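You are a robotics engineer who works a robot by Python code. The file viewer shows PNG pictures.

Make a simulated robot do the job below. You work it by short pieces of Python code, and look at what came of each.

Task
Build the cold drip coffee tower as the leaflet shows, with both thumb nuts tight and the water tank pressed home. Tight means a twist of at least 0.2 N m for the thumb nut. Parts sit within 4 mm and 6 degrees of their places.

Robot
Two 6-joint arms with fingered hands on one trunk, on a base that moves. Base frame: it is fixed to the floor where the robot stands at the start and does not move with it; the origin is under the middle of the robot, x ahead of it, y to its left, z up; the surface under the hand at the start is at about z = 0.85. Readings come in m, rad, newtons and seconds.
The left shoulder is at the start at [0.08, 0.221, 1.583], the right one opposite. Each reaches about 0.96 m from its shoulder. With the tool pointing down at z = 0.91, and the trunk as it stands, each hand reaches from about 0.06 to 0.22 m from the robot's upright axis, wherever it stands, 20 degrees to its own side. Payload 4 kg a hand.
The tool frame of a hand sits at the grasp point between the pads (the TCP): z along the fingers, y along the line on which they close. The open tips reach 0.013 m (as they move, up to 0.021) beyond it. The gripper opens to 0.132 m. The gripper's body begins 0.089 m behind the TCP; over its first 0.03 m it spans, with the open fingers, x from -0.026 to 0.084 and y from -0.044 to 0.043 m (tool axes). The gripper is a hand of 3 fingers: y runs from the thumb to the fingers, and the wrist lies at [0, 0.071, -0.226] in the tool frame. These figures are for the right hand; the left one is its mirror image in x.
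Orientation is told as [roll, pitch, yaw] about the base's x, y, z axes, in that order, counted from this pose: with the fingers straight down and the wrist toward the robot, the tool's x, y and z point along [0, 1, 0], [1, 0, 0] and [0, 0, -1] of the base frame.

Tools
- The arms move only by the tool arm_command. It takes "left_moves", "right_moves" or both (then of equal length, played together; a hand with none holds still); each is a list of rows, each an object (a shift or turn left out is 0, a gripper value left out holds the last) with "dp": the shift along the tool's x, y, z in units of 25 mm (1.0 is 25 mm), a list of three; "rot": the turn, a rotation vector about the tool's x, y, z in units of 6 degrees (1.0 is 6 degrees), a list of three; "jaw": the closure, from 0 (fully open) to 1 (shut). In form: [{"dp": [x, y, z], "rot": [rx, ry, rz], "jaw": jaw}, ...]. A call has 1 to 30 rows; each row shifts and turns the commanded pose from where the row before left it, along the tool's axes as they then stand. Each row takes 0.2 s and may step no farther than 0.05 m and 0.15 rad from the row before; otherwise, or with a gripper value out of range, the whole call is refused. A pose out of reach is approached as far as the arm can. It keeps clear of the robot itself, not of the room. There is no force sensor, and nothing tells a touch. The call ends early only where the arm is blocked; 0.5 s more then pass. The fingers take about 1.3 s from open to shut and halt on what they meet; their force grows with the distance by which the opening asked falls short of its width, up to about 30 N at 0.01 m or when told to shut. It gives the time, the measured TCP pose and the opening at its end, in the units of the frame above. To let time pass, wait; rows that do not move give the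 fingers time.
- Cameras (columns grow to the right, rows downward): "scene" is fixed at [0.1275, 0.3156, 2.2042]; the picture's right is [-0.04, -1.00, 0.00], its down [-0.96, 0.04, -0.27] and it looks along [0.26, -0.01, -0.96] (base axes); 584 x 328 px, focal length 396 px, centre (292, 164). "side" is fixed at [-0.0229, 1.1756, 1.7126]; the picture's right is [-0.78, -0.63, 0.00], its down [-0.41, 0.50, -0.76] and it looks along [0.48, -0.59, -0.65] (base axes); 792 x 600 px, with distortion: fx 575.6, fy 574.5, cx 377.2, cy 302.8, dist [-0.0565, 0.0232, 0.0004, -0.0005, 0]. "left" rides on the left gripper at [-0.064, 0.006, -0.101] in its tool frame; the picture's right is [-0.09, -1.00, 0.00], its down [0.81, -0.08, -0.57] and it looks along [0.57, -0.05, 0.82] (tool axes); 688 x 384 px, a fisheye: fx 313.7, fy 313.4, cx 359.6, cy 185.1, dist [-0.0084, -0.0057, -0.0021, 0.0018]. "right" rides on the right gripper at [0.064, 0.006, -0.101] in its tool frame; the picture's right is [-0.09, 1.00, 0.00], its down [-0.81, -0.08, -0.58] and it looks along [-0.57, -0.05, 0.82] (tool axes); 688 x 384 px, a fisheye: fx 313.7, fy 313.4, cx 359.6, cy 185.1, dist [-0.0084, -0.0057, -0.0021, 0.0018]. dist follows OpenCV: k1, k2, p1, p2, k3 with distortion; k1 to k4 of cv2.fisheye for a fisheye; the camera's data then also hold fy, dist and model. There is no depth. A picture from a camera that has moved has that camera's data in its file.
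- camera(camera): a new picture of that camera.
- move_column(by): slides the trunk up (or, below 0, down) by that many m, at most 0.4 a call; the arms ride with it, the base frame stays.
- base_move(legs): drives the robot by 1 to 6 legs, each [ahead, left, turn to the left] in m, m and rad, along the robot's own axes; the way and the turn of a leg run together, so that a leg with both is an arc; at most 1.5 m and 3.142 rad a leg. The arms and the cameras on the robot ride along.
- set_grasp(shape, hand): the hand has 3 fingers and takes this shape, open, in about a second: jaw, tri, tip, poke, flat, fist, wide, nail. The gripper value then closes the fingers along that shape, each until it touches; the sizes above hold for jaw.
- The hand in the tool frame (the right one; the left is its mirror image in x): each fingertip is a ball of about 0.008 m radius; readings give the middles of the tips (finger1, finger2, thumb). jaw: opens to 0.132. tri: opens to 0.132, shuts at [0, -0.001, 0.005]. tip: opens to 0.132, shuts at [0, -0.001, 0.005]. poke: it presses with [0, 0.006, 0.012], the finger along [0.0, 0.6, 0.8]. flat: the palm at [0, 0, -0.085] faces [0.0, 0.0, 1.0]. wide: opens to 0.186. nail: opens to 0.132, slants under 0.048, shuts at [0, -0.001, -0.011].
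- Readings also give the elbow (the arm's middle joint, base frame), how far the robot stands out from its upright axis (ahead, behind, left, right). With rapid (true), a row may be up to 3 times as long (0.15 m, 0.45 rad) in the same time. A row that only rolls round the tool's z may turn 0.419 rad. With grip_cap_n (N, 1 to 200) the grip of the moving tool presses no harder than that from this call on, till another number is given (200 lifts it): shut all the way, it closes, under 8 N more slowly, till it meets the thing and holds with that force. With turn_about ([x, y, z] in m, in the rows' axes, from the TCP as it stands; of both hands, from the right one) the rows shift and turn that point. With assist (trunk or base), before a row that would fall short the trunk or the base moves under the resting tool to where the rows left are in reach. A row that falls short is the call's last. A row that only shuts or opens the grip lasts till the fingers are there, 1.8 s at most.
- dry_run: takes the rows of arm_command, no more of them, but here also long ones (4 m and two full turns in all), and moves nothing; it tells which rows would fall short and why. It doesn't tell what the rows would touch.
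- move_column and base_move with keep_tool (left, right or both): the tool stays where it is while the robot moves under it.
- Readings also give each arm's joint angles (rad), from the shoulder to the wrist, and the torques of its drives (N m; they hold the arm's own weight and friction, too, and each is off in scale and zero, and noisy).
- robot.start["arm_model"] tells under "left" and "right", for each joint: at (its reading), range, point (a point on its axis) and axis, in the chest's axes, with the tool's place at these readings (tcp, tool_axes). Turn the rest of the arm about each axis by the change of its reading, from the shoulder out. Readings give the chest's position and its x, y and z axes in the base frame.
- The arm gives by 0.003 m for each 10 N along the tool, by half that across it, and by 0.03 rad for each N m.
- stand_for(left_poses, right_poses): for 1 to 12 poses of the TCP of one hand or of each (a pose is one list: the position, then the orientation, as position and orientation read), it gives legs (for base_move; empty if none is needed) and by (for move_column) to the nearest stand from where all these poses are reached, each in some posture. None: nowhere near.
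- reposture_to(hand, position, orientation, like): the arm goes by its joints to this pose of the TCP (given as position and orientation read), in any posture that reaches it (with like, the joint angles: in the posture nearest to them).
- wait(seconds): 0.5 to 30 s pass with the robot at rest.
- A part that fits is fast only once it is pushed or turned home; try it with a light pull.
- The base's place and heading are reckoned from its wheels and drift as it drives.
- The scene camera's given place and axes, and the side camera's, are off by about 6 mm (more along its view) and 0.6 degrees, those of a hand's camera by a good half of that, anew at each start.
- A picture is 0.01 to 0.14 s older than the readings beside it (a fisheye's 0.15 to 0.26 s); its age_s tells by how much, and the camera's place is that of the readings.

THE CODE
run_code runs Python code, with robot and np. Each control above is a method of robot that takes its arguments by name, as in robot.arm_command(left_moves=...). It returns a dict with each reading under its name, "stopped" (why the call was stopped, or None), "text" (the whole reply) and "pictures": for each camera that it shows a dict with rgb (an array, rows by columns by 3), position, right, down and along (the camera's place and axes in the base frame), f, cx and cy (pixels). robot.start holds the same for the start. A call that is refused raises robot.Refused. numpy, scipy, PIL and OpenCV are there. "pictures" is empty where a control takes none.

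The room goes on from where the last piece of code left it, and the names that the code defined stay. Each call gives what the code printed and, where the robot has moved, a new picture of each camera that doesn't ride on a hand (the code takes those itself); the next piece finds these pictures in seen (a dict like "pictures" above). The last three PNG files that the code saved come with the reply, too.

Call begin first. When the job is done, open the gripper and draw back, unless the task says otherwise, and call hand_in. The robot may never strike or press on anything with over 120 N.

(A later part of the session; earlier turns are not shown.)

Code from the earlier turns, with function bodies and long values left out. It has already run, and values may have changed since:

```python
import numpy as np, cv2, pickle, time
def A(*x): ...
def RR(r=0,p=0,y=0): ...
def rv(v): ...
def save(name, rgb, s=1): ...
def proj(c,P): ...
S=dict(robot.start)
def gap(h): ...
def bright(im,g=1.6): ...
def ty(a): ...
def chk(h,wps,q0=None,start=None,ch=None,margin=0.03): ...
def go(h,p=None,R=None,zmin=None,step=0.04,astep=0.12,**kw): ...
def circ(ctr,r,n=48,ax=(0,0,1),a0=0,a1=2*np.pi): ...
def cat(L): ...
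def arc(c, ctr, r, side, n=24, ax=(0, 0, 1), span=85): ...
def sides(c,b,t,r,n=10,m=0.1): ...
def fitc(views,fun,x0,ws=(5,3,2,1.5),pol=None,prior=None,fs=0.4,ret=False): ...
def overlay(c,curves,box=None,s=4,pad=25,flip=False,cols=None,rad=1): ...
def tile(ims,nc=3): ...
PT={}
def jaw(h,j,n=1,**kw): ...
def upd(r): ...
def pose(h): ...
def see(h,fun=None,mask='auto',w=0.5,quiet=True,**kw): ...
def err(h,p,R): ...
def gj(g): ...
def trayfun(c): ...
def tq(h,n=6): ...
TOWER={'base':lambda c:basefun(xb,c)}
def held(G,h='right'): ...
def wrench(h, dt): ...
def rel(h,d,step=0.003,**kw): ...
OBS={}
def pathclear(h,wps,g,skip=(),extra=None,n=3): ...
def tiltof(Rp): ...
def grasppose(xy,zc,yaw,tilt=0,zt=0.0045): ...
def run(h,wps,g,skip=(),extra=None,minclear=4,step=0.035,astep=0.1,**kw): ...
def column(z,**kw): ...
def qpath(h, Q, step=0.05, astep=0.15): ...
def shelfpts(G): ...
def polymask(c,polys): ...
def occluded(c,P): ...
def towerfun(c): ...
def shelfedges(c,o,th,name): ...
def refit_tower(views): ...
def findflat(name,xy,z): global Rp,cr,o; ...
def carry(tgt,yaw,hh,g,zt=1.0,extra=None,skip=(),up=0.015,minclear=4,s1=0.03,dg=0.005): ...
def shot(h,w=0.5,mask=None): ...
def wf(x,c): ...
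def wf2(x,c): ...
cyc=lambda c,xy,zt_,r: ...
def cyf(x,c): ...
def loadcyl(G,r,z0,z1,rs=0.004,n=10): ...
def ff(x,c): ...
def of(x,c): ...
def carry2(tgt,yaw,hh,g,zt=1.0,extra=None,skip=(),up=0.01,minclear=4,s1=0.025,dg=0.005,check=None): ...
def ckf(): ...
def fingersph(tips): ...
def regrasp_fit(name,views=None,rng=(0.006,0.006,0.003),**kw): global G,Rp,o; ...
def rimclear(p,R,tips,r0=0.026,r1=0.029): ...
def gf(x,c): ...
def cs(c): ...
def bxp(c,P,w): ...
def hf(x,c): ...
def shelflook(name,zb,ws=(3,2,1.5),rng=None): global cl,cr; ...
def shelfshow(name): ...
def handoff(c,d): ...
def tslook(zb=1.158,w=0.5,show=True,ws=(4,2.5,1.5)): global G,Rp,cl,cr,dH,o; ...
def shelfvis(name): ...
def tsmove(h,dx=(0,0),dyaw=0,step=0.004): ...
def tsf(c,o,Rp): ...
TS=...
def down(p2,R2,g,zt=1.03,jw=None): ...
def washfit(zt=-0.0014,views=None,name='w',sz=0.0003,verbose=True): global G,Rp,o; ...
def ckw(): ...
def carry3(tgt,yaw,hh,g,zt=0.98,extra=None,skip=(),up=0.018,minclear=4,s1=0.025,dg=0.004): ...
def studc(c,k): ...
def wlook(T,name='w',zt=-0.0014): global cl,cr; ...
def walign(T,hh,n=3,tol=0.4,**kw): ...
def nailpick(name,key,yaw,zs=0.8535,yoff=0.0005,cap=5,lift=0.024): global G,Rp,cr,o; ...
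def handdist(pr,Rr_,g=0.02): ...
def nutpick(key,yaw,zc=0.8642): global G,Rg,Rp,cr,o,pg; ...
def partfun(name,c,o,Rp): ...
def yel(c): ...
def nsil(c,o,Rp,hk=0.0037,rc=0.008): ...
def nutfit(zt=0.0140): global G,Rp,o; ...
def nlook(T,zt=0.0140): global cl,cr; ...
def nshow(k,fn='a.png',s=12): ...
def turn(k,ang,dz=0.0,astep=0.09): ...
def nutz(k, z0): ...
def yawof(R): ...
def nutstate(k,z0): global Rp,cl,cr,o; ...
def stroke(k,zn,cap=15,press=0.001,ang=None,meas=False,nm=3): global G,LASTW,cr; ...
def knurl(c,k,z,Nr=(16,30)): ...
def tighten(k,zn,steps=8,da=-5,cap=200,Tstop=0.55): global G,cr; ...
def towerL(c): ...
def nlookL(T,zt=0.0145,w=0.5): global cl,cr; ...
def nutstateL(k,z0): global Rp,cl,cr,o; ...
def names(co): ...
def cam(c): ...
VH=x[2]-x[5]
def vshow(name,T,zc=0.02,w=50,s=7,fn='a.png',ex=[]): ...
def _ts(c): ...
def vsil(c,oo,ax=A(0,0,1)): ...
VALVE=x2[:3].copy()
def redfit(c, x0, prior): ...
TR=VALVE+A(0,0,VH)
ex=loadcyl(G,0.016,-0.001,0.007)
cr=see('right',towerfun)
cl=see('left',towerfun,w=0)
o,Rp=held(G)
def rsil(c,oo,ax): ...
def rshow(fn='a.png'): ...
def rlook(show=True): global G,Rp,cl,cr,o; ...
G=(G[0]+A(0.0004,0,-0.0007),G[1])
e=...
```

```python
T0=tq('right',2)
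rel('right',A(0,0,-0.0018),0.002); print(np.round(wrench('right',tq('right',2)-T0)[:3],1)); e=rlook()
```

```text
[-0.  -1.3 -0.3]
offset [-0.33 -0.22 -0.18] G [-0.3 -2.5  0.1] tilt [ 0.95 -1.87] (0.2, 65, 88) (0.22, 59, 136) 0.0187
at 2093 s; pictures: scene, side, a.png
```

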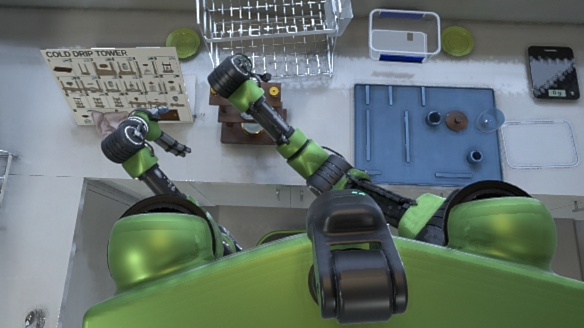

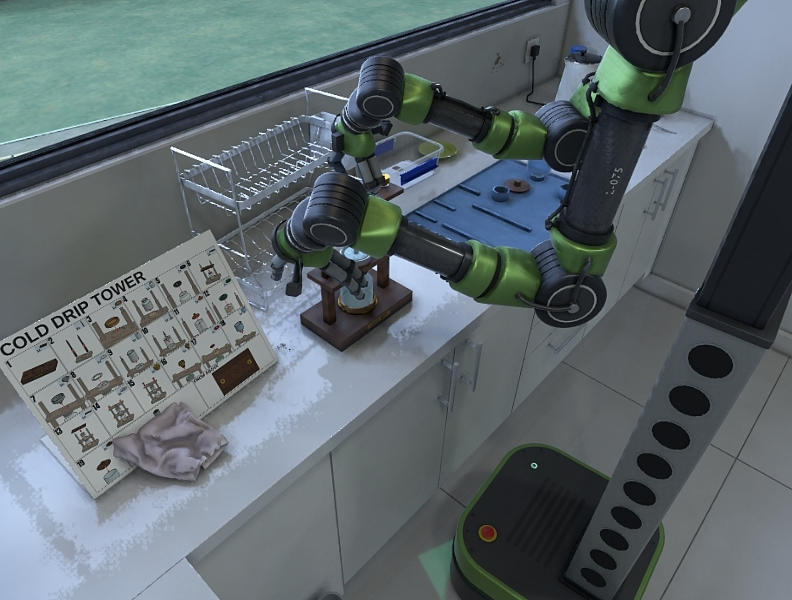

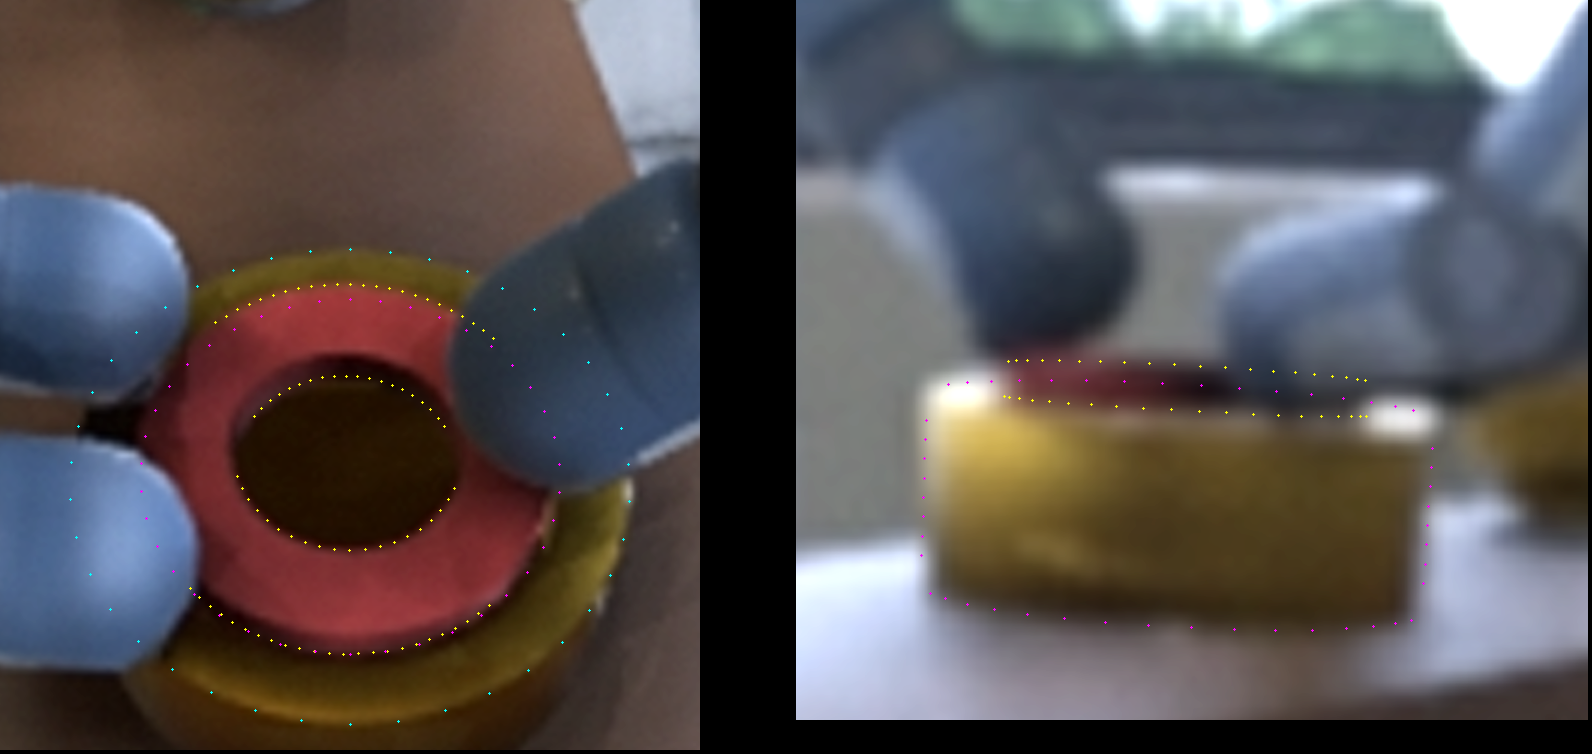

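```python
rel('right',A(0.0002,0.0002,-0.0012),0.002); print(np.round(wrench('right',tq('right',2)-T0)[:3],1)); e=rlook(); rshow('b.png')
if np.hypot(*e[:2])<0.7:
    jaw('right',gj(0.032)); upd(robot.wait(seconds=0.5)); print(gap('right'))
    rel('right',A(0,0,0.025),0.005)
    cr=see('right',towerfun); cl=see('left',towerfun,w=0); o=VALVE+A(0,0,VH-0.0124); Rp=np.eye(3)
    u=proj(cl,TR); save('a.png',tile([bright(overlay(cr,[circ(o+A(0,0,0.003),0.0159,40),circ(o+A(0,0,0.003),0.0088,30)],s=6,pad=30,flip=True),1.5),bright(overlay(cl,[],box=(u[0]-33,u[1]-30,u[0]+33,u[1]+30),s=10,flip=True),1.3)],2))
```

```text
[-1.6 -2.   0.3]
offset [-0.11  0.08 -1.13] G [-0.3 -2.5  0.1] tilt [ 0.8  -2.01] (0.17, 57, 88) (0.26, 61, 144) 0.0187
0.0322
at 2099 s; pictures: scene, side, b.png, a.png
```

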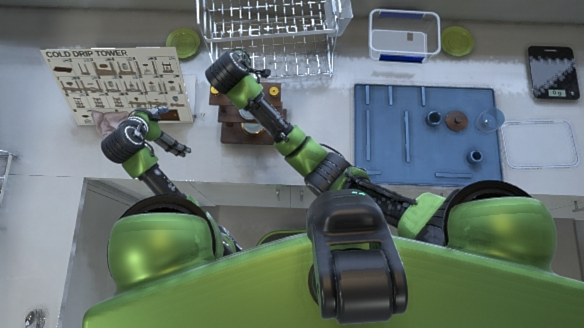

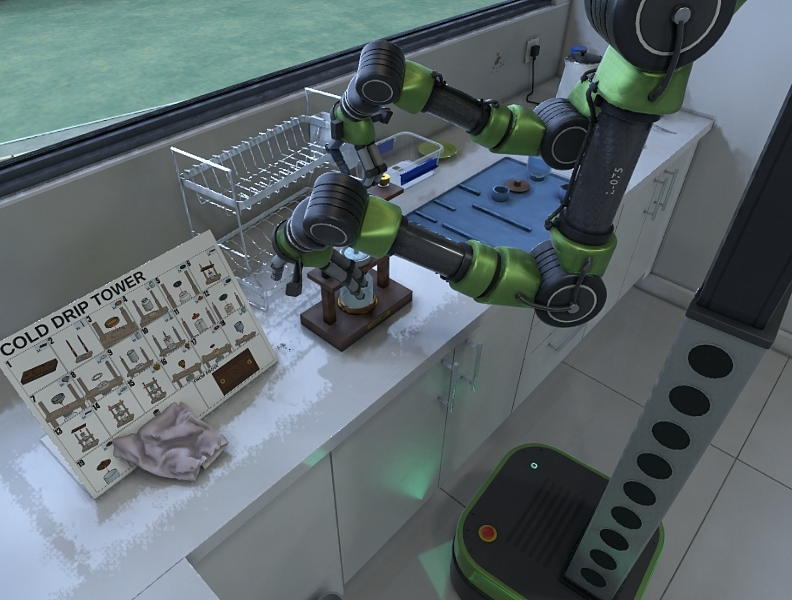

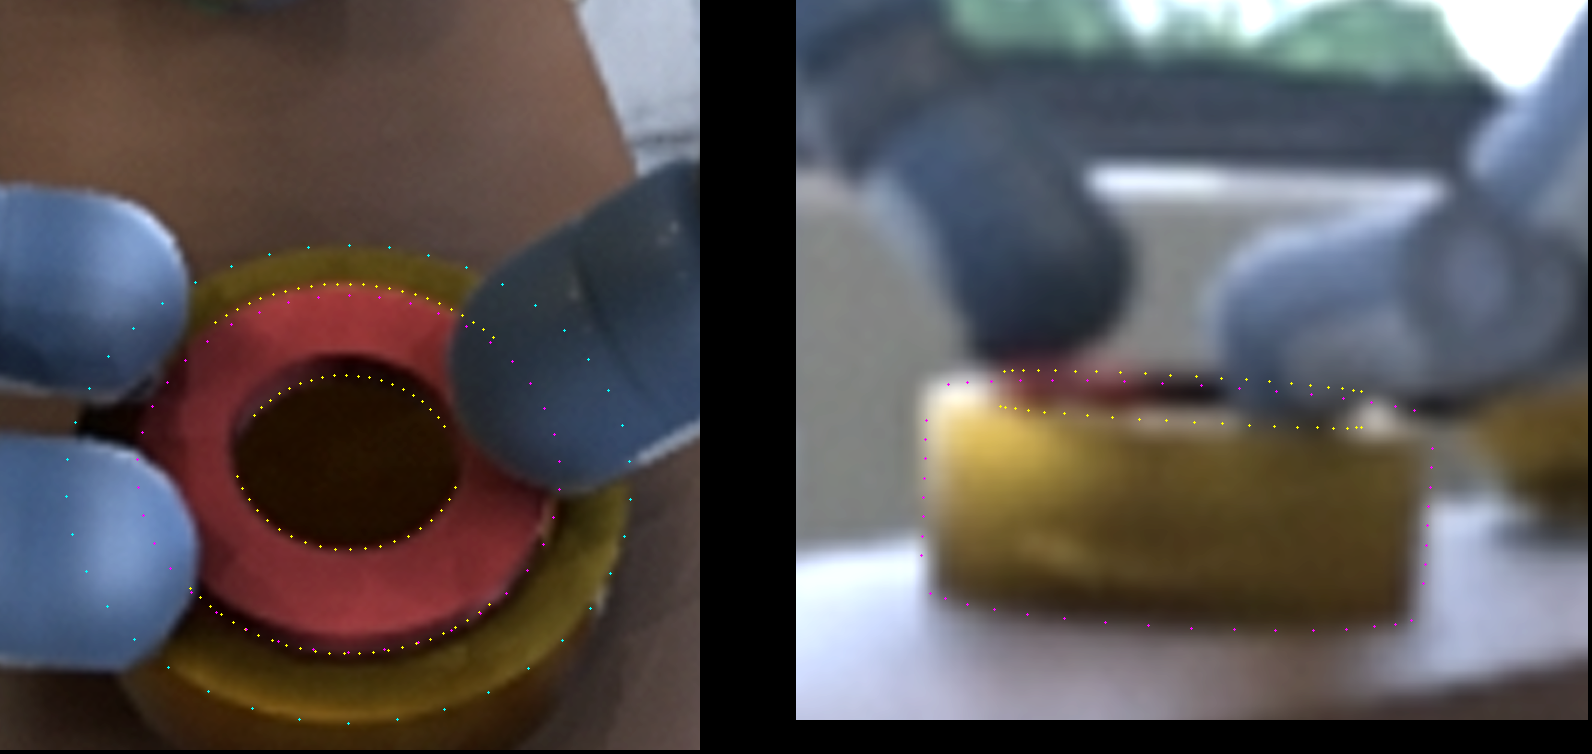

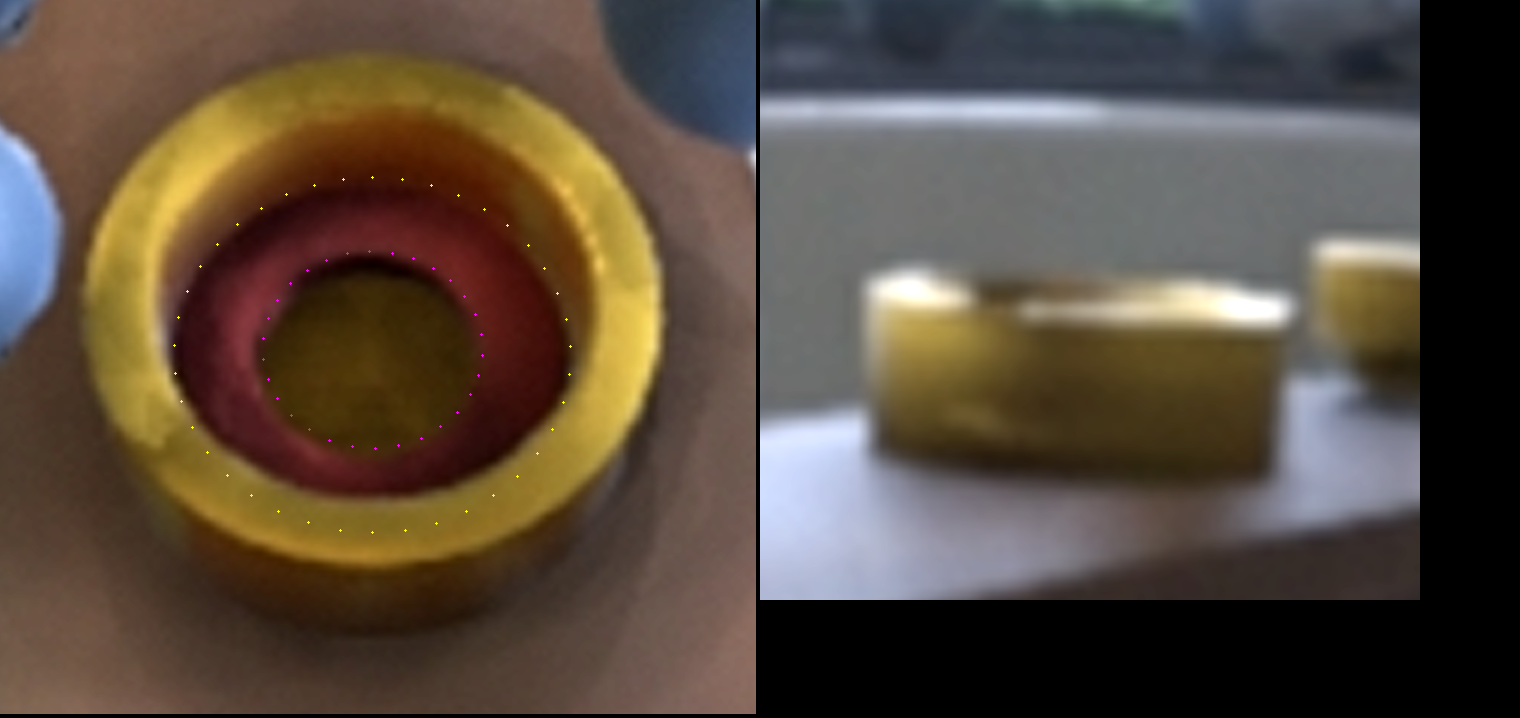

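```python
def vsil2(c,oo,ax=A(0,0,1)):
    if c['h']=='right': return cat([circ(oo+ax*VH,0.0221,48,ax),circ(oo+ax*VH,0.0165,48,ax)])
    return vsil(c,oo,ax)
TOWER['valve']=lambda c: vsil2(c,VALVE)
rel('right',A(0,0,0.03),0.01)
upd(robot.set_grasp(shape='jaw',hand='right')); jaw('right',gj(0.10),grip_cap_n=200); print(gap('right'),S['right_fingertips'])
Rk=RR(0,0,80)@ty(-25); pk=A(0.50,-0.30,0.975)
down(pk+A(0,0,0.02),Rk,0.1); go('right',pk,Rk)
column(1.48,keep_tool='right')
cr=see('right',trayfun); K1=cr; print(cr['info'],np.round(cr['d']*1000,1))
ko=A(*PT['tank'],0)
save('a.png',bright(overlay(cr,[trayfun(cr),circ(ko+A(0,0,0.9357),0.038,40)],box=(0,0,688,384),s=2,flip=True),1.0))
```

```text
0.1002 [[0.012, 0.0576, 0.0049], [-0.0122, 0.058, 0.0062], [-0.0003, -0.0572, 0.0051]]
plan True [ 0.79 -0.02  0.    1.69 -0.42 -0.98 -1.91] [(39.7, 'nutR', 'finger'), (46.4, 'studR', 'finger'), (49.7, 'valveT', 'finger')]
chest [0.0762, 0.2688, 1.4826]
(0.2, 78, 88) [ 0.1 -0.3 -0.2 -0.3  0.5 -0.4]
at 2112 s; pictures: scene, side, a.png
```

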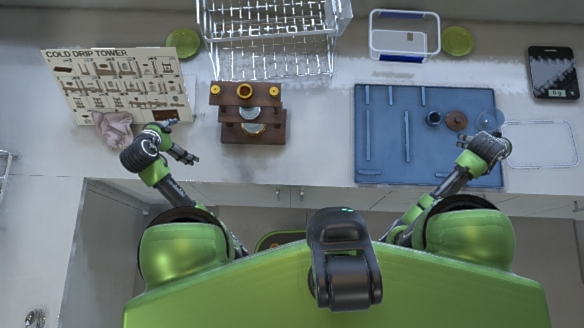

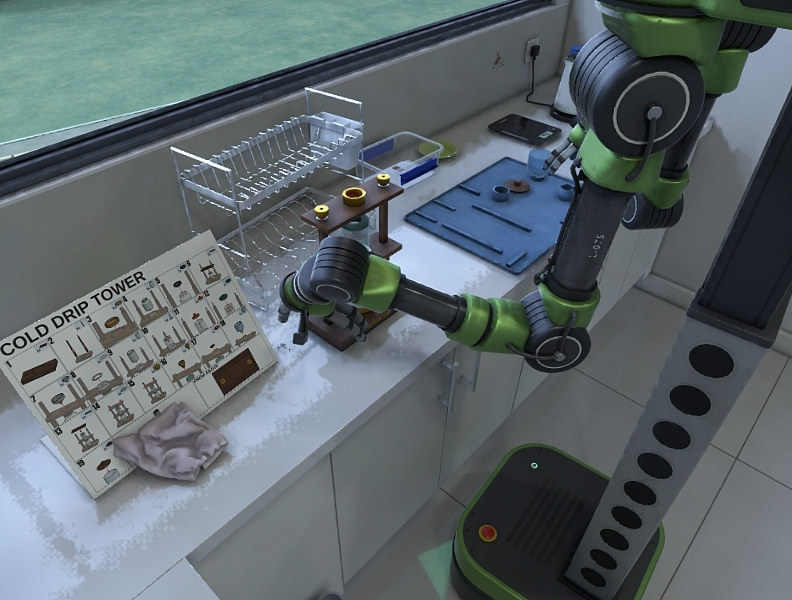

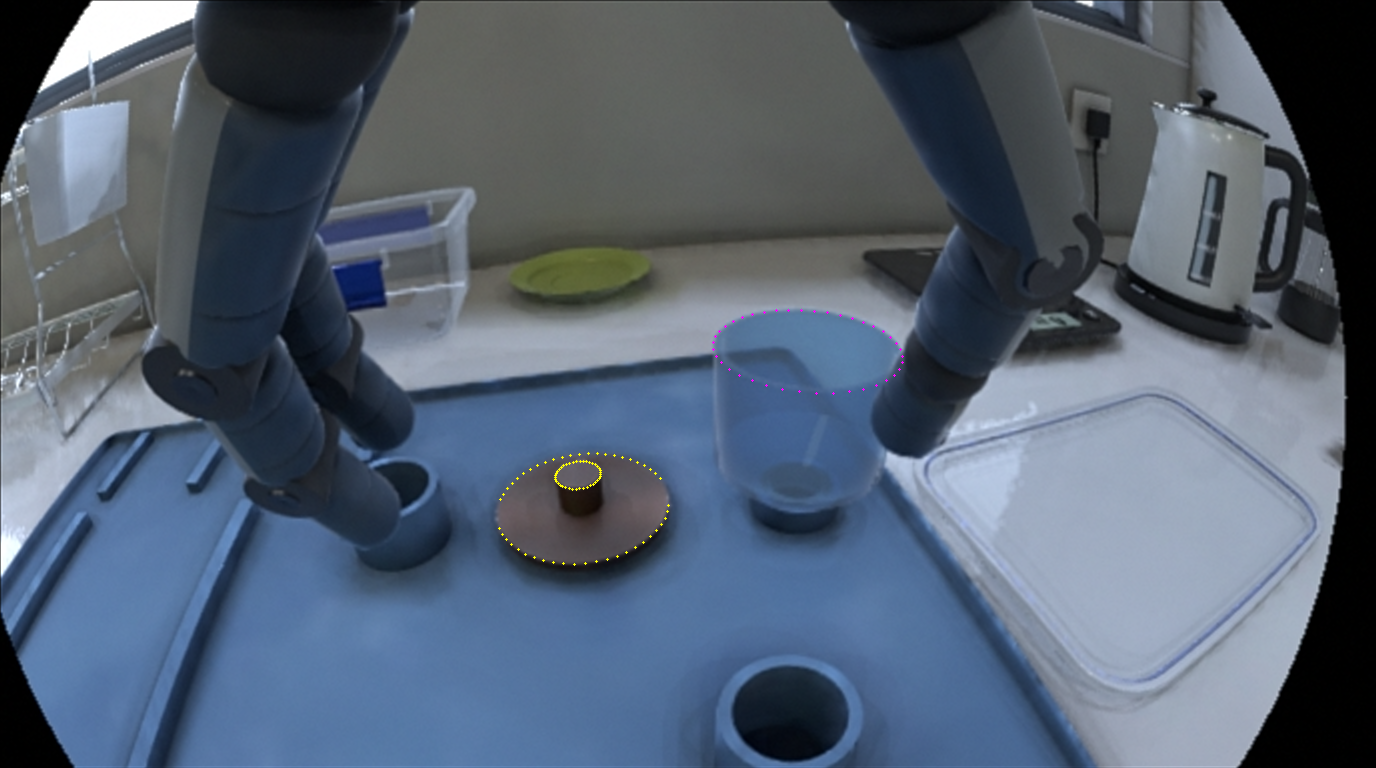

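```python
Rk=RR(0,0,65)@ty(-38); cpos=ko+A(-0.185,0.086,0.975); pk=cpos-Rk@A(0.064,0.006,-0.101)
run('right',[(pk,Rk)],0.1); cr=see('right',trayfun); K2=cr; print(cr['info'],np.round(cr['d']*1000,1))
pg,Rg=grasppose(PT['tank'],0.922,70)
p,R=pose('right'); run('right',[(p+A(0,0,0.05),R),(pg+A(0,0,0.06),Rg),(pg+A(0,0,0.04),Rg)],0.1); cr=see('right',trayfun); K3=cr; print(cr['info'],np.round(cr['d']*1000,1))
def kshow(c,L,s=5,w=75,zc=0.895):
    u=proj(c,ko+A(0,0,zc)); return bright(overlay(c,L,box=(u[0]-w,u[1]-w,u[0]+w,u[1]+w),s=s,flip=True),1.15)
save('a.png',tile([kshow(K2,[],s=5),kshow(K3,[],s=3.4,w=110,zc=0.91)],2))
```

```text
plan True [ 0.82  0.01  0.    1.68 -0.56 -0.93 -1.54] [(44.3, 'holderV', 'finger'), (48.2, 'tank', 'finger'), (68.7, 'lid', 'finger')]
(0.15, 37, 88) [ 0.4  0.   0.9  0.4 -1.1 -0.2]
plan True [ 0.67  0.64  0.    1.   -0.67 -1.43 -1.86] [(25.0, 'tank', 'finger'), (52.7, 'holderV', 'finger'), (78.2, 'lid', 'finger')]
(0.15, 81, 88) [-0.  -0.3 -0.1 -0.4  0.2 -0. ]
at 2117 s; pictures: scene, side, a.png
```

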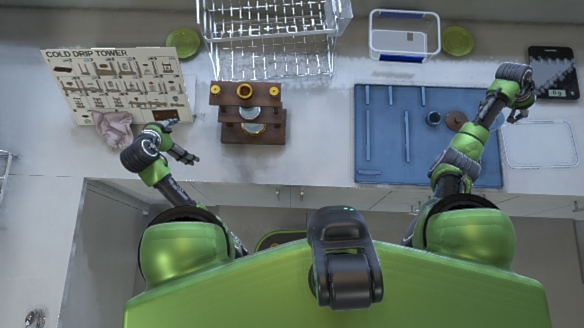

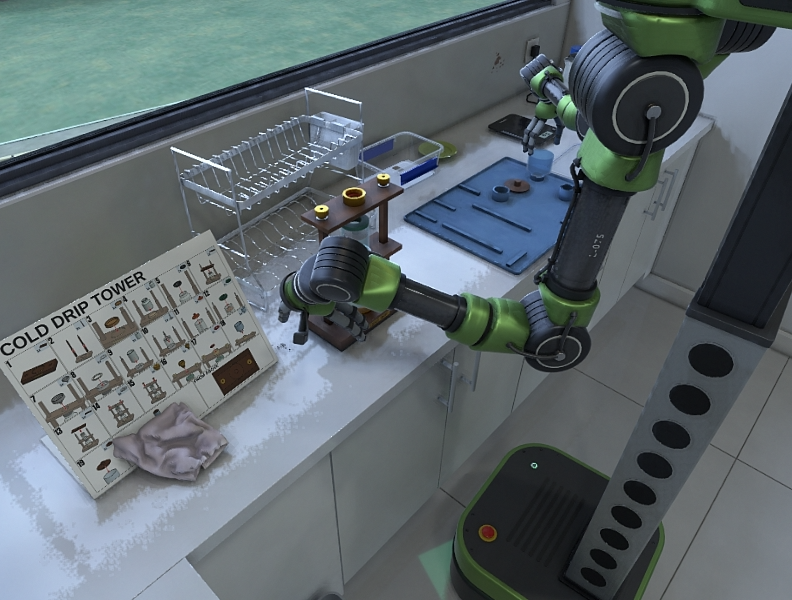

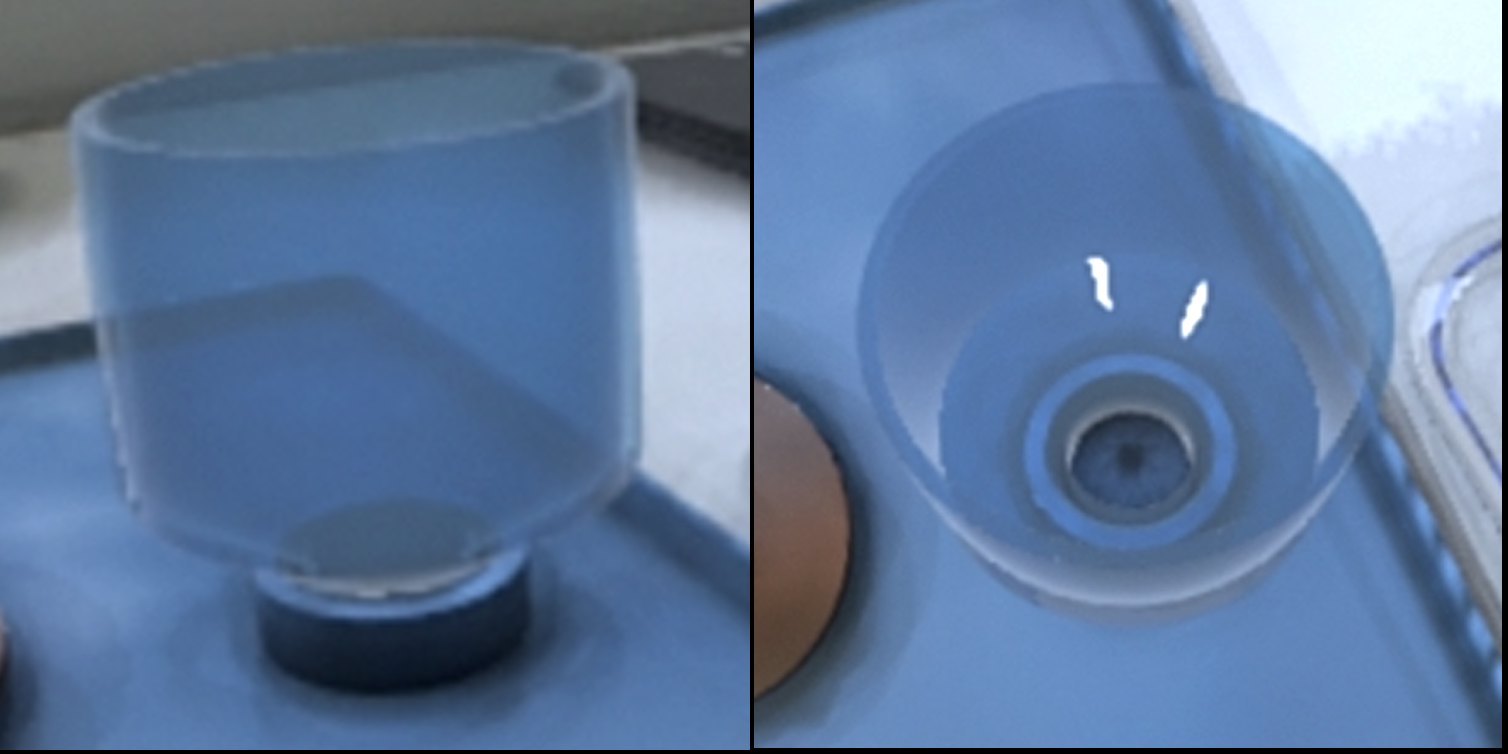

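```python
def f(x,c):
    oo=A(x[0],x[1],0)
    if c is K3: return cat([arc(c,oo+A(0,0,x[2]),x[3],-1,40,span=100),circ(oo+A(0,0,x[4]),x[5],40),circ(oo+A(0,0,x[6]),x[7],40),circ(oo+A(0,0,x[6]),x[8],40)])
    L=[arc(c,oo+A(0,0,x[2]),x[3],-1,30,span=85),sides(c,oo+A(0,0,0.883),oo+A(0,0,x[2]),x[3],12,0.1),arc(c,oo+A(0,0,x[6]),x[7],1,16,span=60)]
    return cat(L)
x,info=fitc([K1,K2,K3],f,[*PT['tank'],0.9357,0.038,0.8545,0.0125,0.8665,0.021,0.0167],ws=(4,2.5,1.5),prior=[0.003,0.003,0.003,0.002,0.001,0.002,0.003,0.002,0.002]); print(np.round(x,4),info)
PT['tank']=x[:2].copy(); ko=A(*PT['tank'],0); XK=x.copy()
save('a.png',tile([kshow(K2,[f(x,K2),cat([arc(K2,ko+A(0,0,z),x[3],1,20,span=88) for z in (0.879,)])],s=5),kshow(K3,[f(x,K3),circ(ko+A(0,0,x[2]),0.035,40),circ(ko+A(0,0,0.88),0.035,40)],s=3.4,w=110,zc=0.91)],2))
```

```text
[ 0.5983 -0.3888  0.9356  0.0379  0.852   0.0127  0.8662  0.0208  0.0166] (0.21, 249, 300)
at 2117 s; pictures: a.png
```

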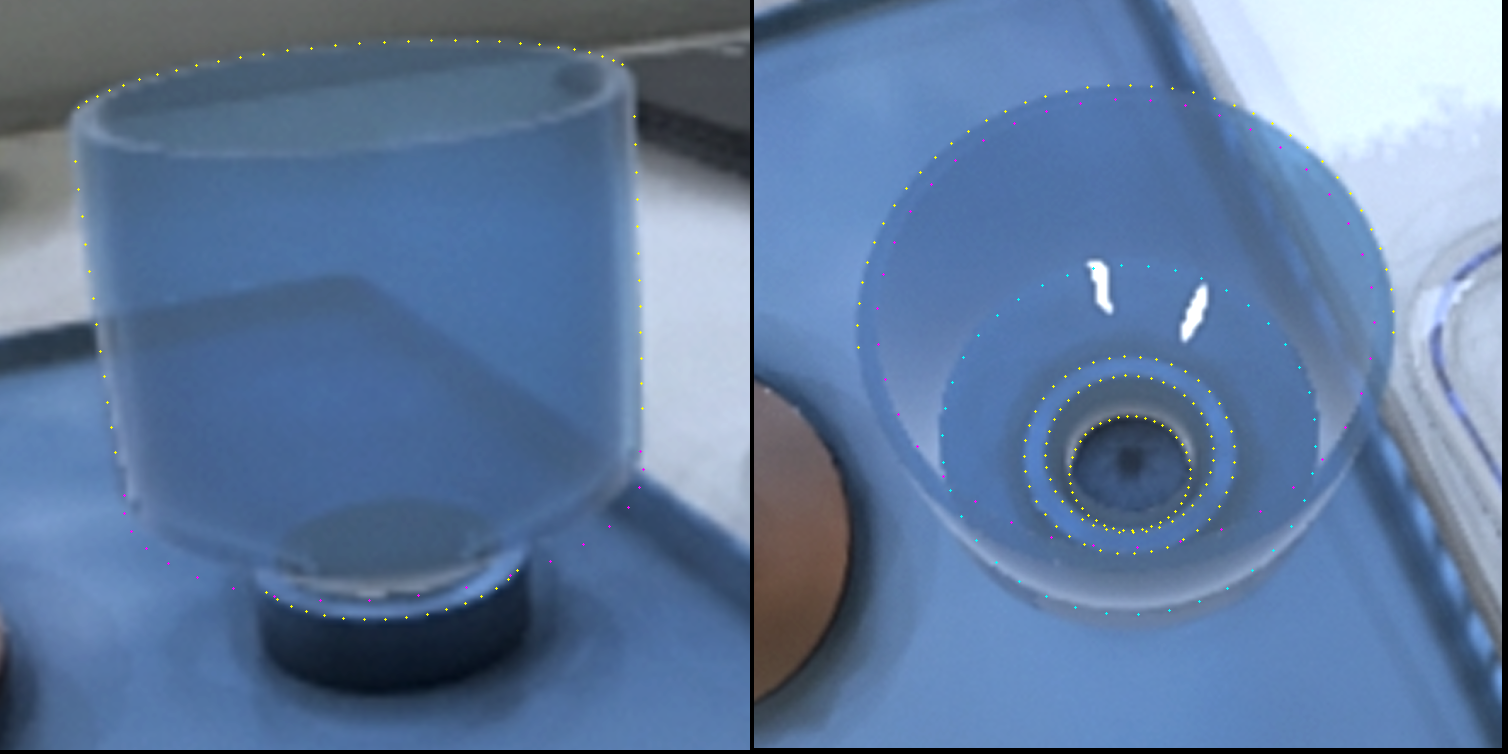

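```python
KH=0.9356-0.8545
def ksil(c,oo,ax):
    if c['h']=='right': return cat([arc(c,oo+ax*KH,0.0379,-1,40,ax,span=75),arc(c,oo+ax*KH,0.0379,1,20,ax,span=45),arc(c,oo+ax*0.029,0.0379,1,20,ax,span=45)])
    return cat([sides(c,oo+ax*0.030,oo+ax*KH,0.0379,10,0.1),sides(c,oo,oo+ax*0.014,0.016,5,0.2),arc(c,oo,0.016,1,12,ax,span=70)])
pg,Rg=grasppose(PT['tank'],0.917,70); pg=pg-Rg@A(0,0.0005,0)
print(pathclear('right',[(pg,Rg)],0.1))
go('right',pg+A(0,0,0.028),Rg,step=0.006); cr=see('right',trayfun); print(err('right',pg+A(0,0,0.028),Rg))
go('right',pg,Rg,step=0.006); cr=see('right',trayfun); print(cr['info'],err('right',pg,Rg))
o=ko+A(0,0,0.8545); Rp=np.eye(3); p,R=pose('right'); G=(R.T@(o-p),R.T); print(G[0])
save('a.png',bright(overlay(cr,[ksil(cr,o,Rp[:,2]),circ(o+A(0,0,KH),0.035,30)],box=(180,20,540,330),s=3,flip=True),1.1))
```

```text
[(12.0, 'tank', 'finger'), (39.1, 'knob', 'finger'), (44.3, 'lid', 'finger')]
(array([ 1.0492,  0.0103, -0.0617]), array([-0.0698,  0.0927,  0.101 ]))
(0.14, 77, 88) (array([-0.2417, -0.319 ,  0.2167]), array([-0.1193,  0.0341,  0.1063]))
[ 0.0001 -0.      0.0668]
at 2121 s; pictures: scene, side, a.png
```

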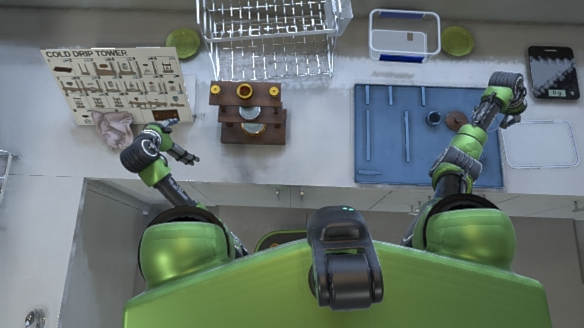

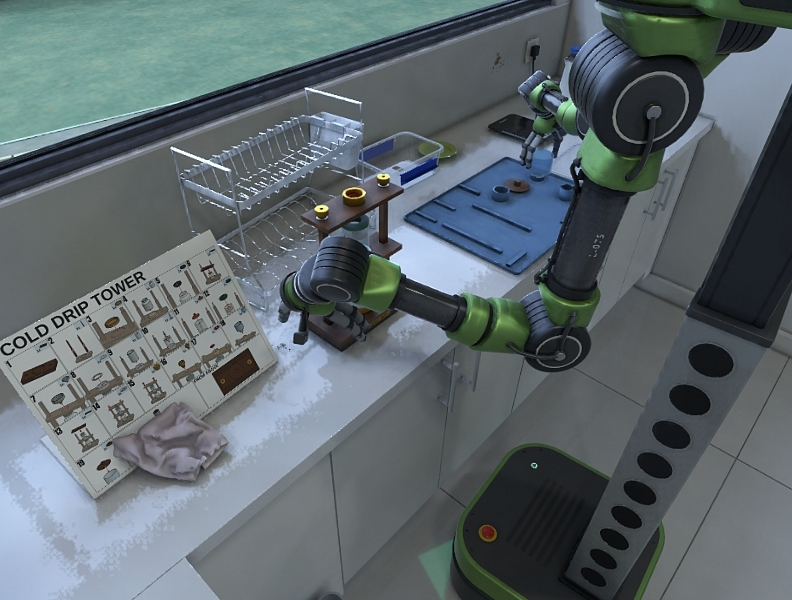

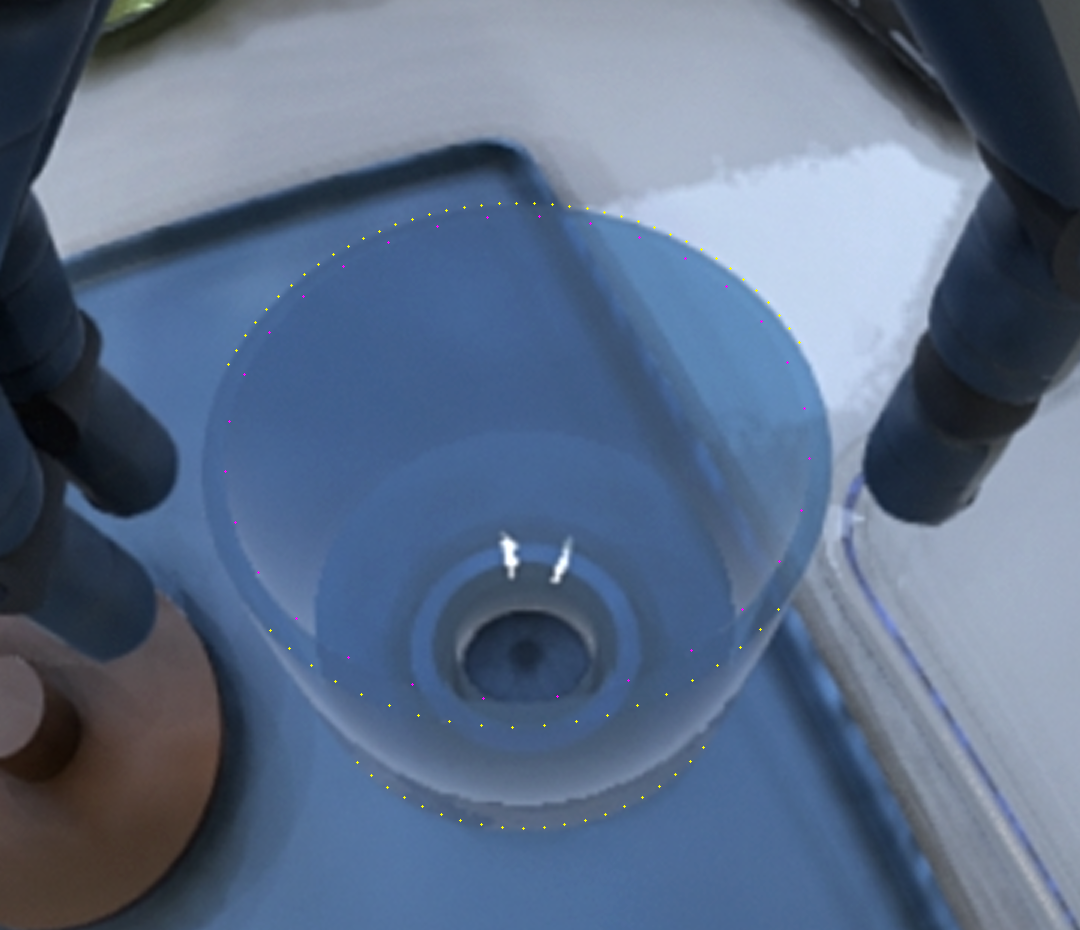

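```python
jaw('right',1.0,grip_cap_n=15); upd(robot.wait(seconds=0.5)); print(gap('right'),S['right_fingertips'])
OBS.pop('tank',None); OBS['holderK']=(*PT['tank'],0.021,0.85,0.867)
T0=tq('right',2); rel('right',A(0,0,0.006),0.003); print(np.round(wrench('right',tq('right',2)-T0),1),gap('right'))
rel('right',A(0,0,0.03),0.006); cr=see('right',trayfun); print(cr['info'],gap('right'),S['right_fingertips'])
def kfit(views,prior=(0.003,0.003,0.001,0.02,0.02),ws=(3,2,1.5)):
    global o,Rp,G
    p,R=pose('right'); o0,R0_=held(G); piv=0.062
    def po(x):
        Rr=rv(A(x[3],x[4],0))@R0_; return o0+R0_[:,2]*piv+x[:3]-Rr[:,2]*piv,Rr
    x,info=fitc(views,lambda x,c: ksil(c,po(x)[0],po(x)[1][:,2]),[0,0,0,0,0],ws=ws,prior=list(prior))
    o,Rp=po(x); G=(R.T@(o-p),R.T@Rp); print('tank change',np.round(x[:3]*1000,2),'tilt',tiltof(Rp),'G',np.round(G[0]*1000,1),info)
kfit([cr])
save('a.png',bright(overlay(cr,[ksil(cr,o,Rp[:,2]),circ(o,0.0127,30,Rp[:,2])],box=(180,20,540,330),s=3,flip=True),1.1))
```

```text
0.0674 [[0.0123, 0.0422, 0.0051], [-0.0123, 0.0417, 0.0056], [-0.0004, -0.0427, 0.0045]]
[-0.4  0.2  0.4 -0.  -0.1  0.1] 0.0674
(0.12, 82, 88) 0.0674 [[0.0123, 0.0422, 0.0051], [-0.0123, 0.0417, 0.0056], [-0.0004, -0.0427, 0.0045]]
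tank change [-0.29  0.61  0.42] tilt [0.26 0.44] G [ 0.7 -0.  66.4] (0.13, 55, 80)
at 2128 s; pictures: scene, side, a.png
```

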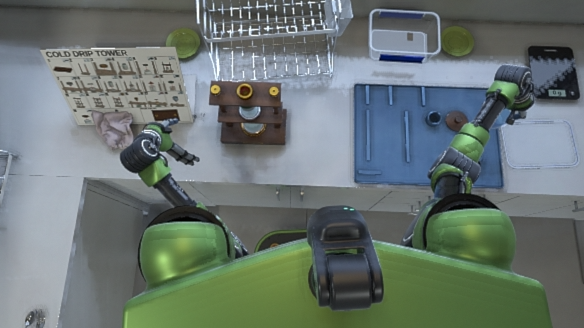

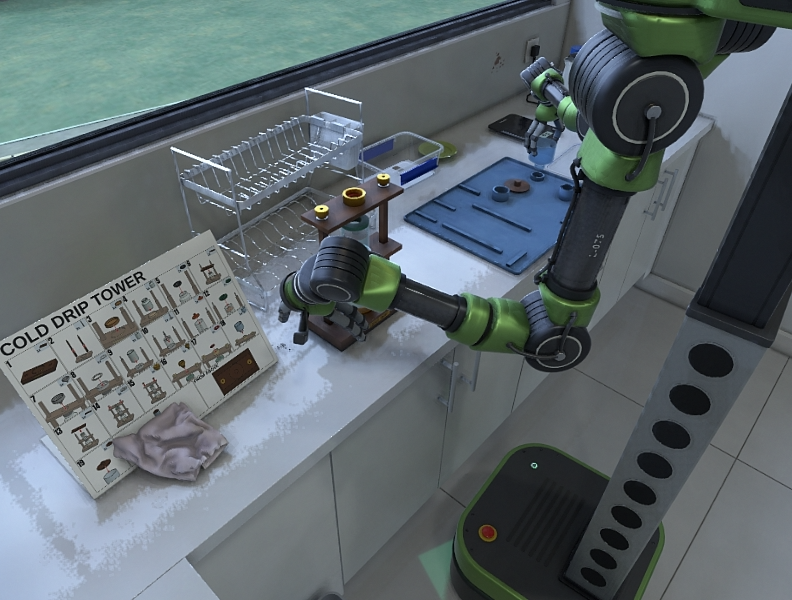

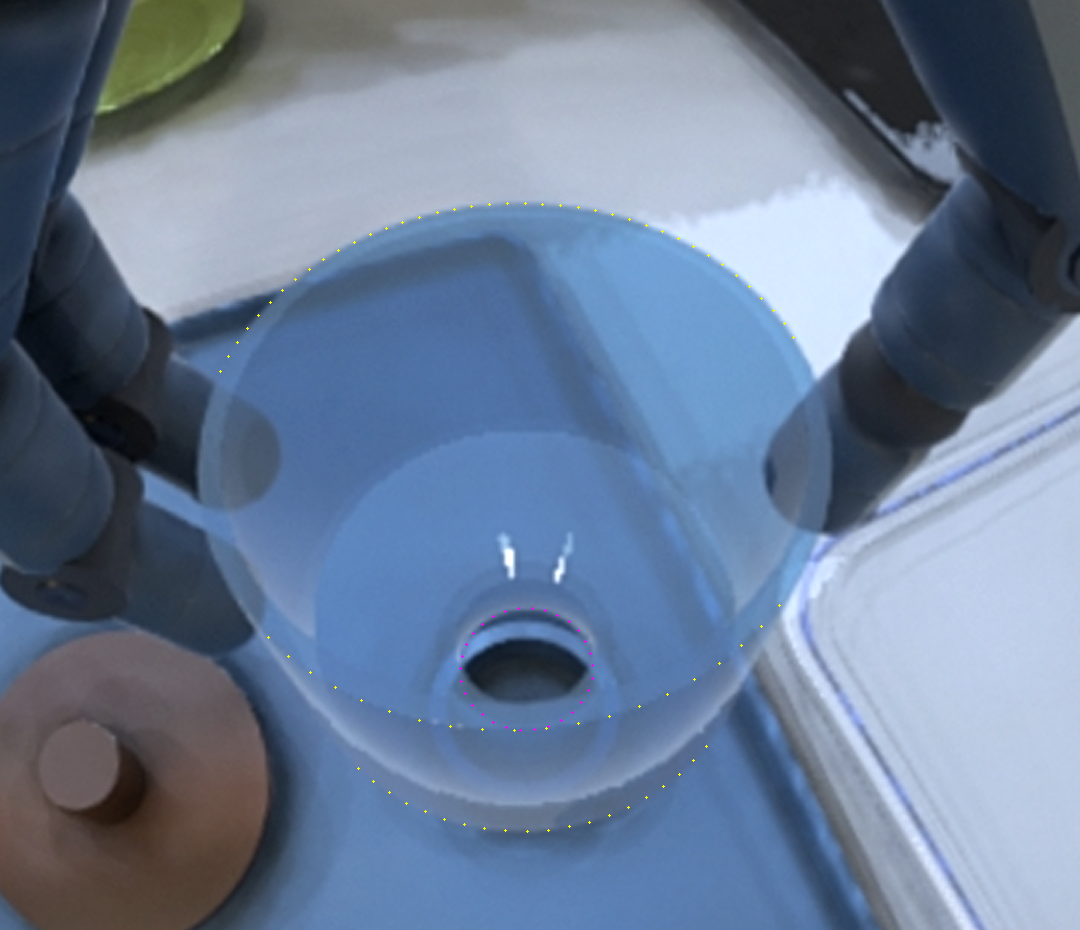

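```python
ex=loadcyl(G,0.038,0.028,KH,n=14)+loadcyl(G,0.016,0,0.02)
p,R=pose('right'); run('right',[(A(p[0],p[1],1.0),R),(A(0.55,-0.28,1.03),RR(0,0,85))],0.068,extra=ex,step=0.02)
column(1.58,keep_tool='right'); print(gap('right'))
TK=VALVE+A(0,0,VH-0.0124+0.003)
carry3(TK,172,0.030,0.068,zt=1.05,extra=ex,up=0.015)
cr=see('right',towerfun); cl=see('left',towerfun,w=0); print(cr['info'],cl['info'],gap('right'))
kfit([cr]); print((o-TK)*1000)
def kshow2(fn='a.png',w=52,s=7,zc=0.035):
    u=proj(cl,TK+A(0,0,zc)); bx=(u[0]-w,max(u[1]-w*1.1,0),u[0]+w,u[1]+w*1.1)
    save(fn,tile([bright(overlay(cr,[ksil(cr,o,Rp[:,2]),circ(o,0.016,30,Rp[:,2]),vsil2(cr,VALVE)],box=(230,20,490,290),s=3,flip=True),1.15),bright(overlay(cl,[ksil(cl,o,Rp[:,2]),vsil(cl,VALVE)],box=bx,s=s,flip=True),1.2)],2))
kshow2()
```

```text
plan True [ 0.57  0.32  0.    1.71 -0.61 -1.64 -2.22] [(38.7, 'holderK', 'load'), (61.5, 'lid', 'load'), (75.4, 'knob', 'load')]
chest [0.0784, 0.2682, 1.5781]
0.0673
plan True [-0.77  0.69  0.    1.47 -0.53 -1.68 -2.41] [(20.9, 'valveT', 'load'), (37.8, 'nutR', 'load'), (38.9, 'tsT', 'load')]
(0.36, 74, 184) (0.33, 453, 669) 0.0672
tank change [ 0.14 -0.02 -0.01] tilt [-0.07 -0.12] G [ 1.  -0.1 66.4] (0.12, 67, 80)
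[ 2.537   1.0744 29.9327]
at 2145 s; pictures: scene, side, a.png
```

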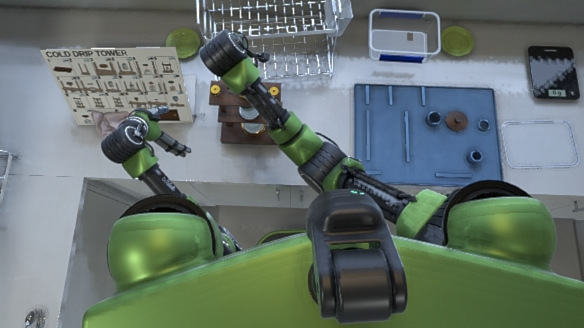

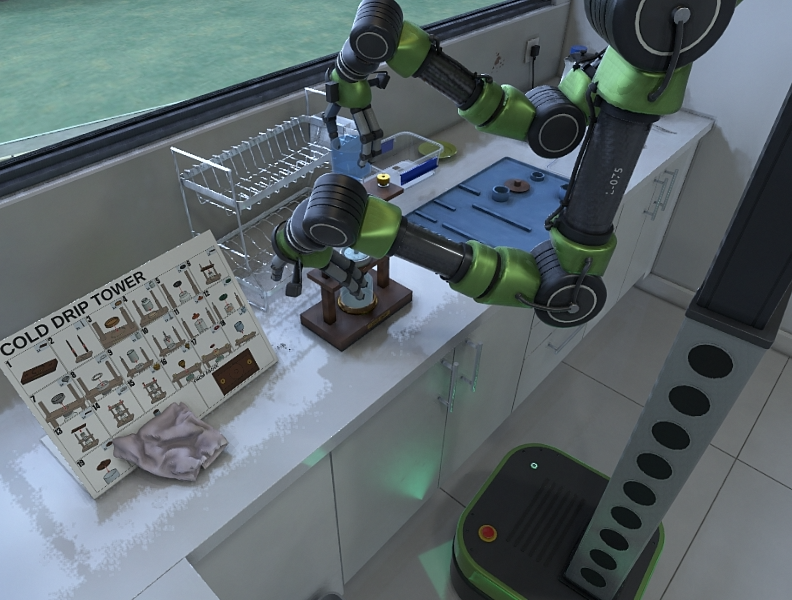

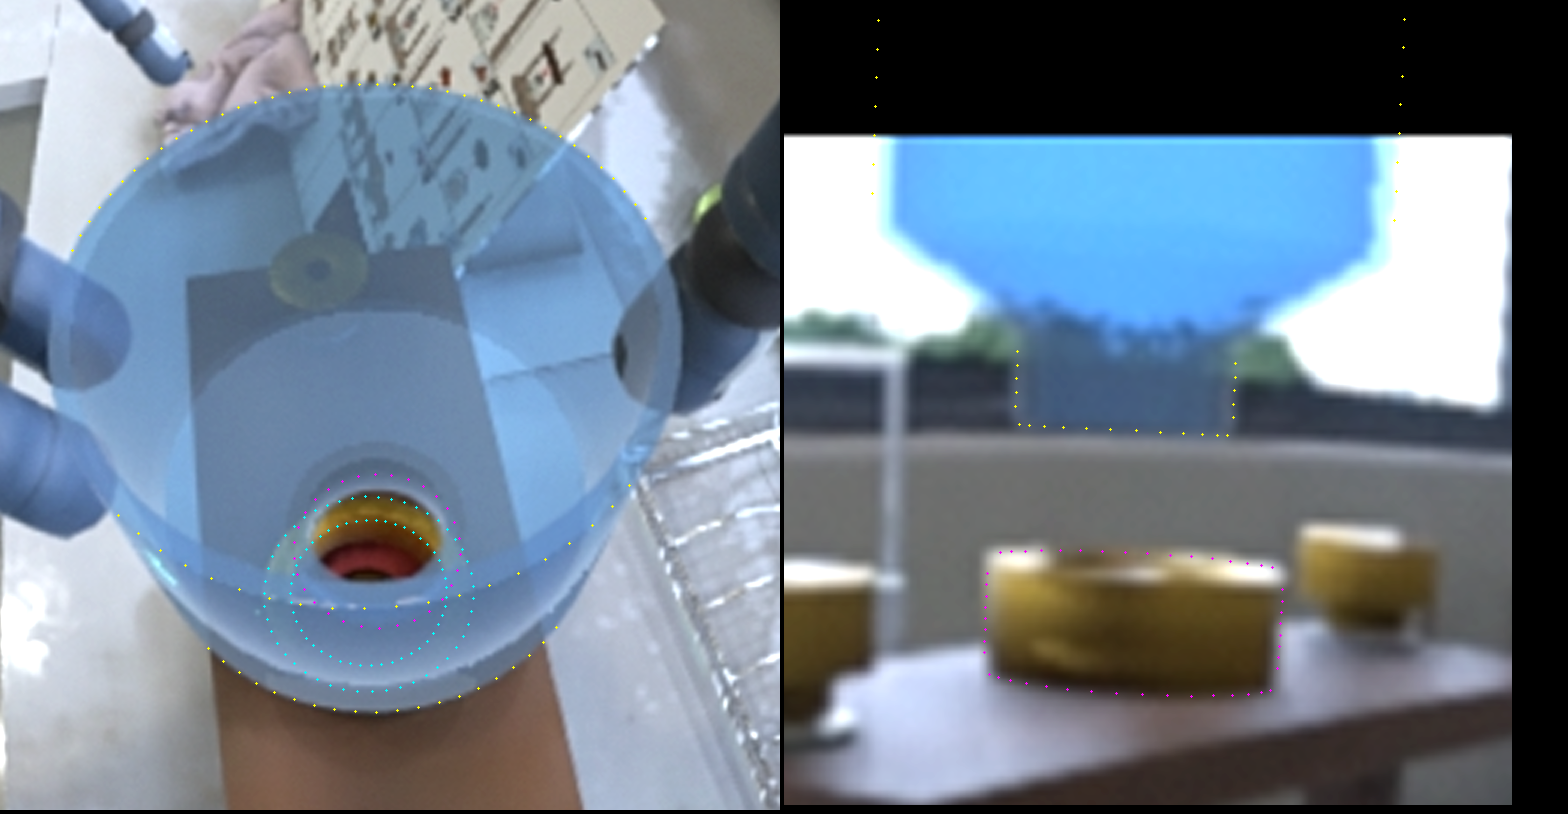

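```python
pl,Rl=pose('left'); cpl=A(-0.064,0.006,-0.101); cpos=pl+Rl@cpl
Rl2=Rl@ty(13); pl2=cpos+A(0,0,-0.004)-Rl2@cpl; print(pl,pl2,chk('left',[(pl2,Rl2)],margin=0.0),pathclear('left',[(pl2,Rl2)],0.132))
ok,q=chk('left',[(pl2,Rl2)],margin=0.0)
if ok: run('left',[(pl2,Rl2)],0.132,minclear=30)
cl=see('left',towerfun); print(cl['info'],np.round(cl['d']*1000,1))
def klook(show=True,both=True):
    global cr,cl
    def tf(c):
        P,T=towerfun(c); k=np.hypot(P[:,0]-TS[0],P[:,1]-TS[1])>0.025; return P[k],T[k]
    cr=see('right',tf); cl=see('left',towerfun,w=0)
    kfit([cr],prior=(0.001,0.001,0.0002,0.005,0.005)); e=(o-TK)*1000; print('offset',np.round(e,2),cr['info'],cl['info'],gap('right'))
    if show: kshow2(w=48,s=7.5)
    return e
e=klook(False)
rel('right',-e/1000*A(0.9,0.9,1)+A(0,0,0.0125),0.003); e=klook()
```

```text
[0.5305 0.65   1.1175] [0.5354 0.6391 1.1379] (np.True_, array([ 0.7483, -0.0182,  0.    ,  2.0331, -2.4238,  1.4115,  0.0403])) [(112.1, 'tsT', 'finger'), (125.7, 'nutL', 'finger'), (129.3, 'postL', 'finger')]
plan True [ 0.75 -0.02  0.    2.03 -2.42  1.41  0.04] [(112.1, 'tsT', 'finger'), (125.7, 'nutL', 'finger'), (129.3, 'postL', 'finger')]
(0.32, 439, 670) [ 0.  -0.1 -0.5  0.4 -0.2 -0.1]
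tank change [-0.   -0.01  0.01] tilt [-0.08 -0.08] G [ 1.  -0.1 66.4] (0.15, 68, 80)
offset [ 2.51  1.45 29.9 ] (0.38, 40, 88) (0.33, 434, 670) 0.0672
tank change [ 0.02  0.01 -0.03] tilt [-0.17 -0.08] G [ 1.  -0.2 66.4] (0.11, 70, 80)
offset [ 0.37 -0.16 12.99] (0.31, 41, 88) (0.31, 434, 670) 0.0672
at 2149 s; pictures: scene, side, a.png
```

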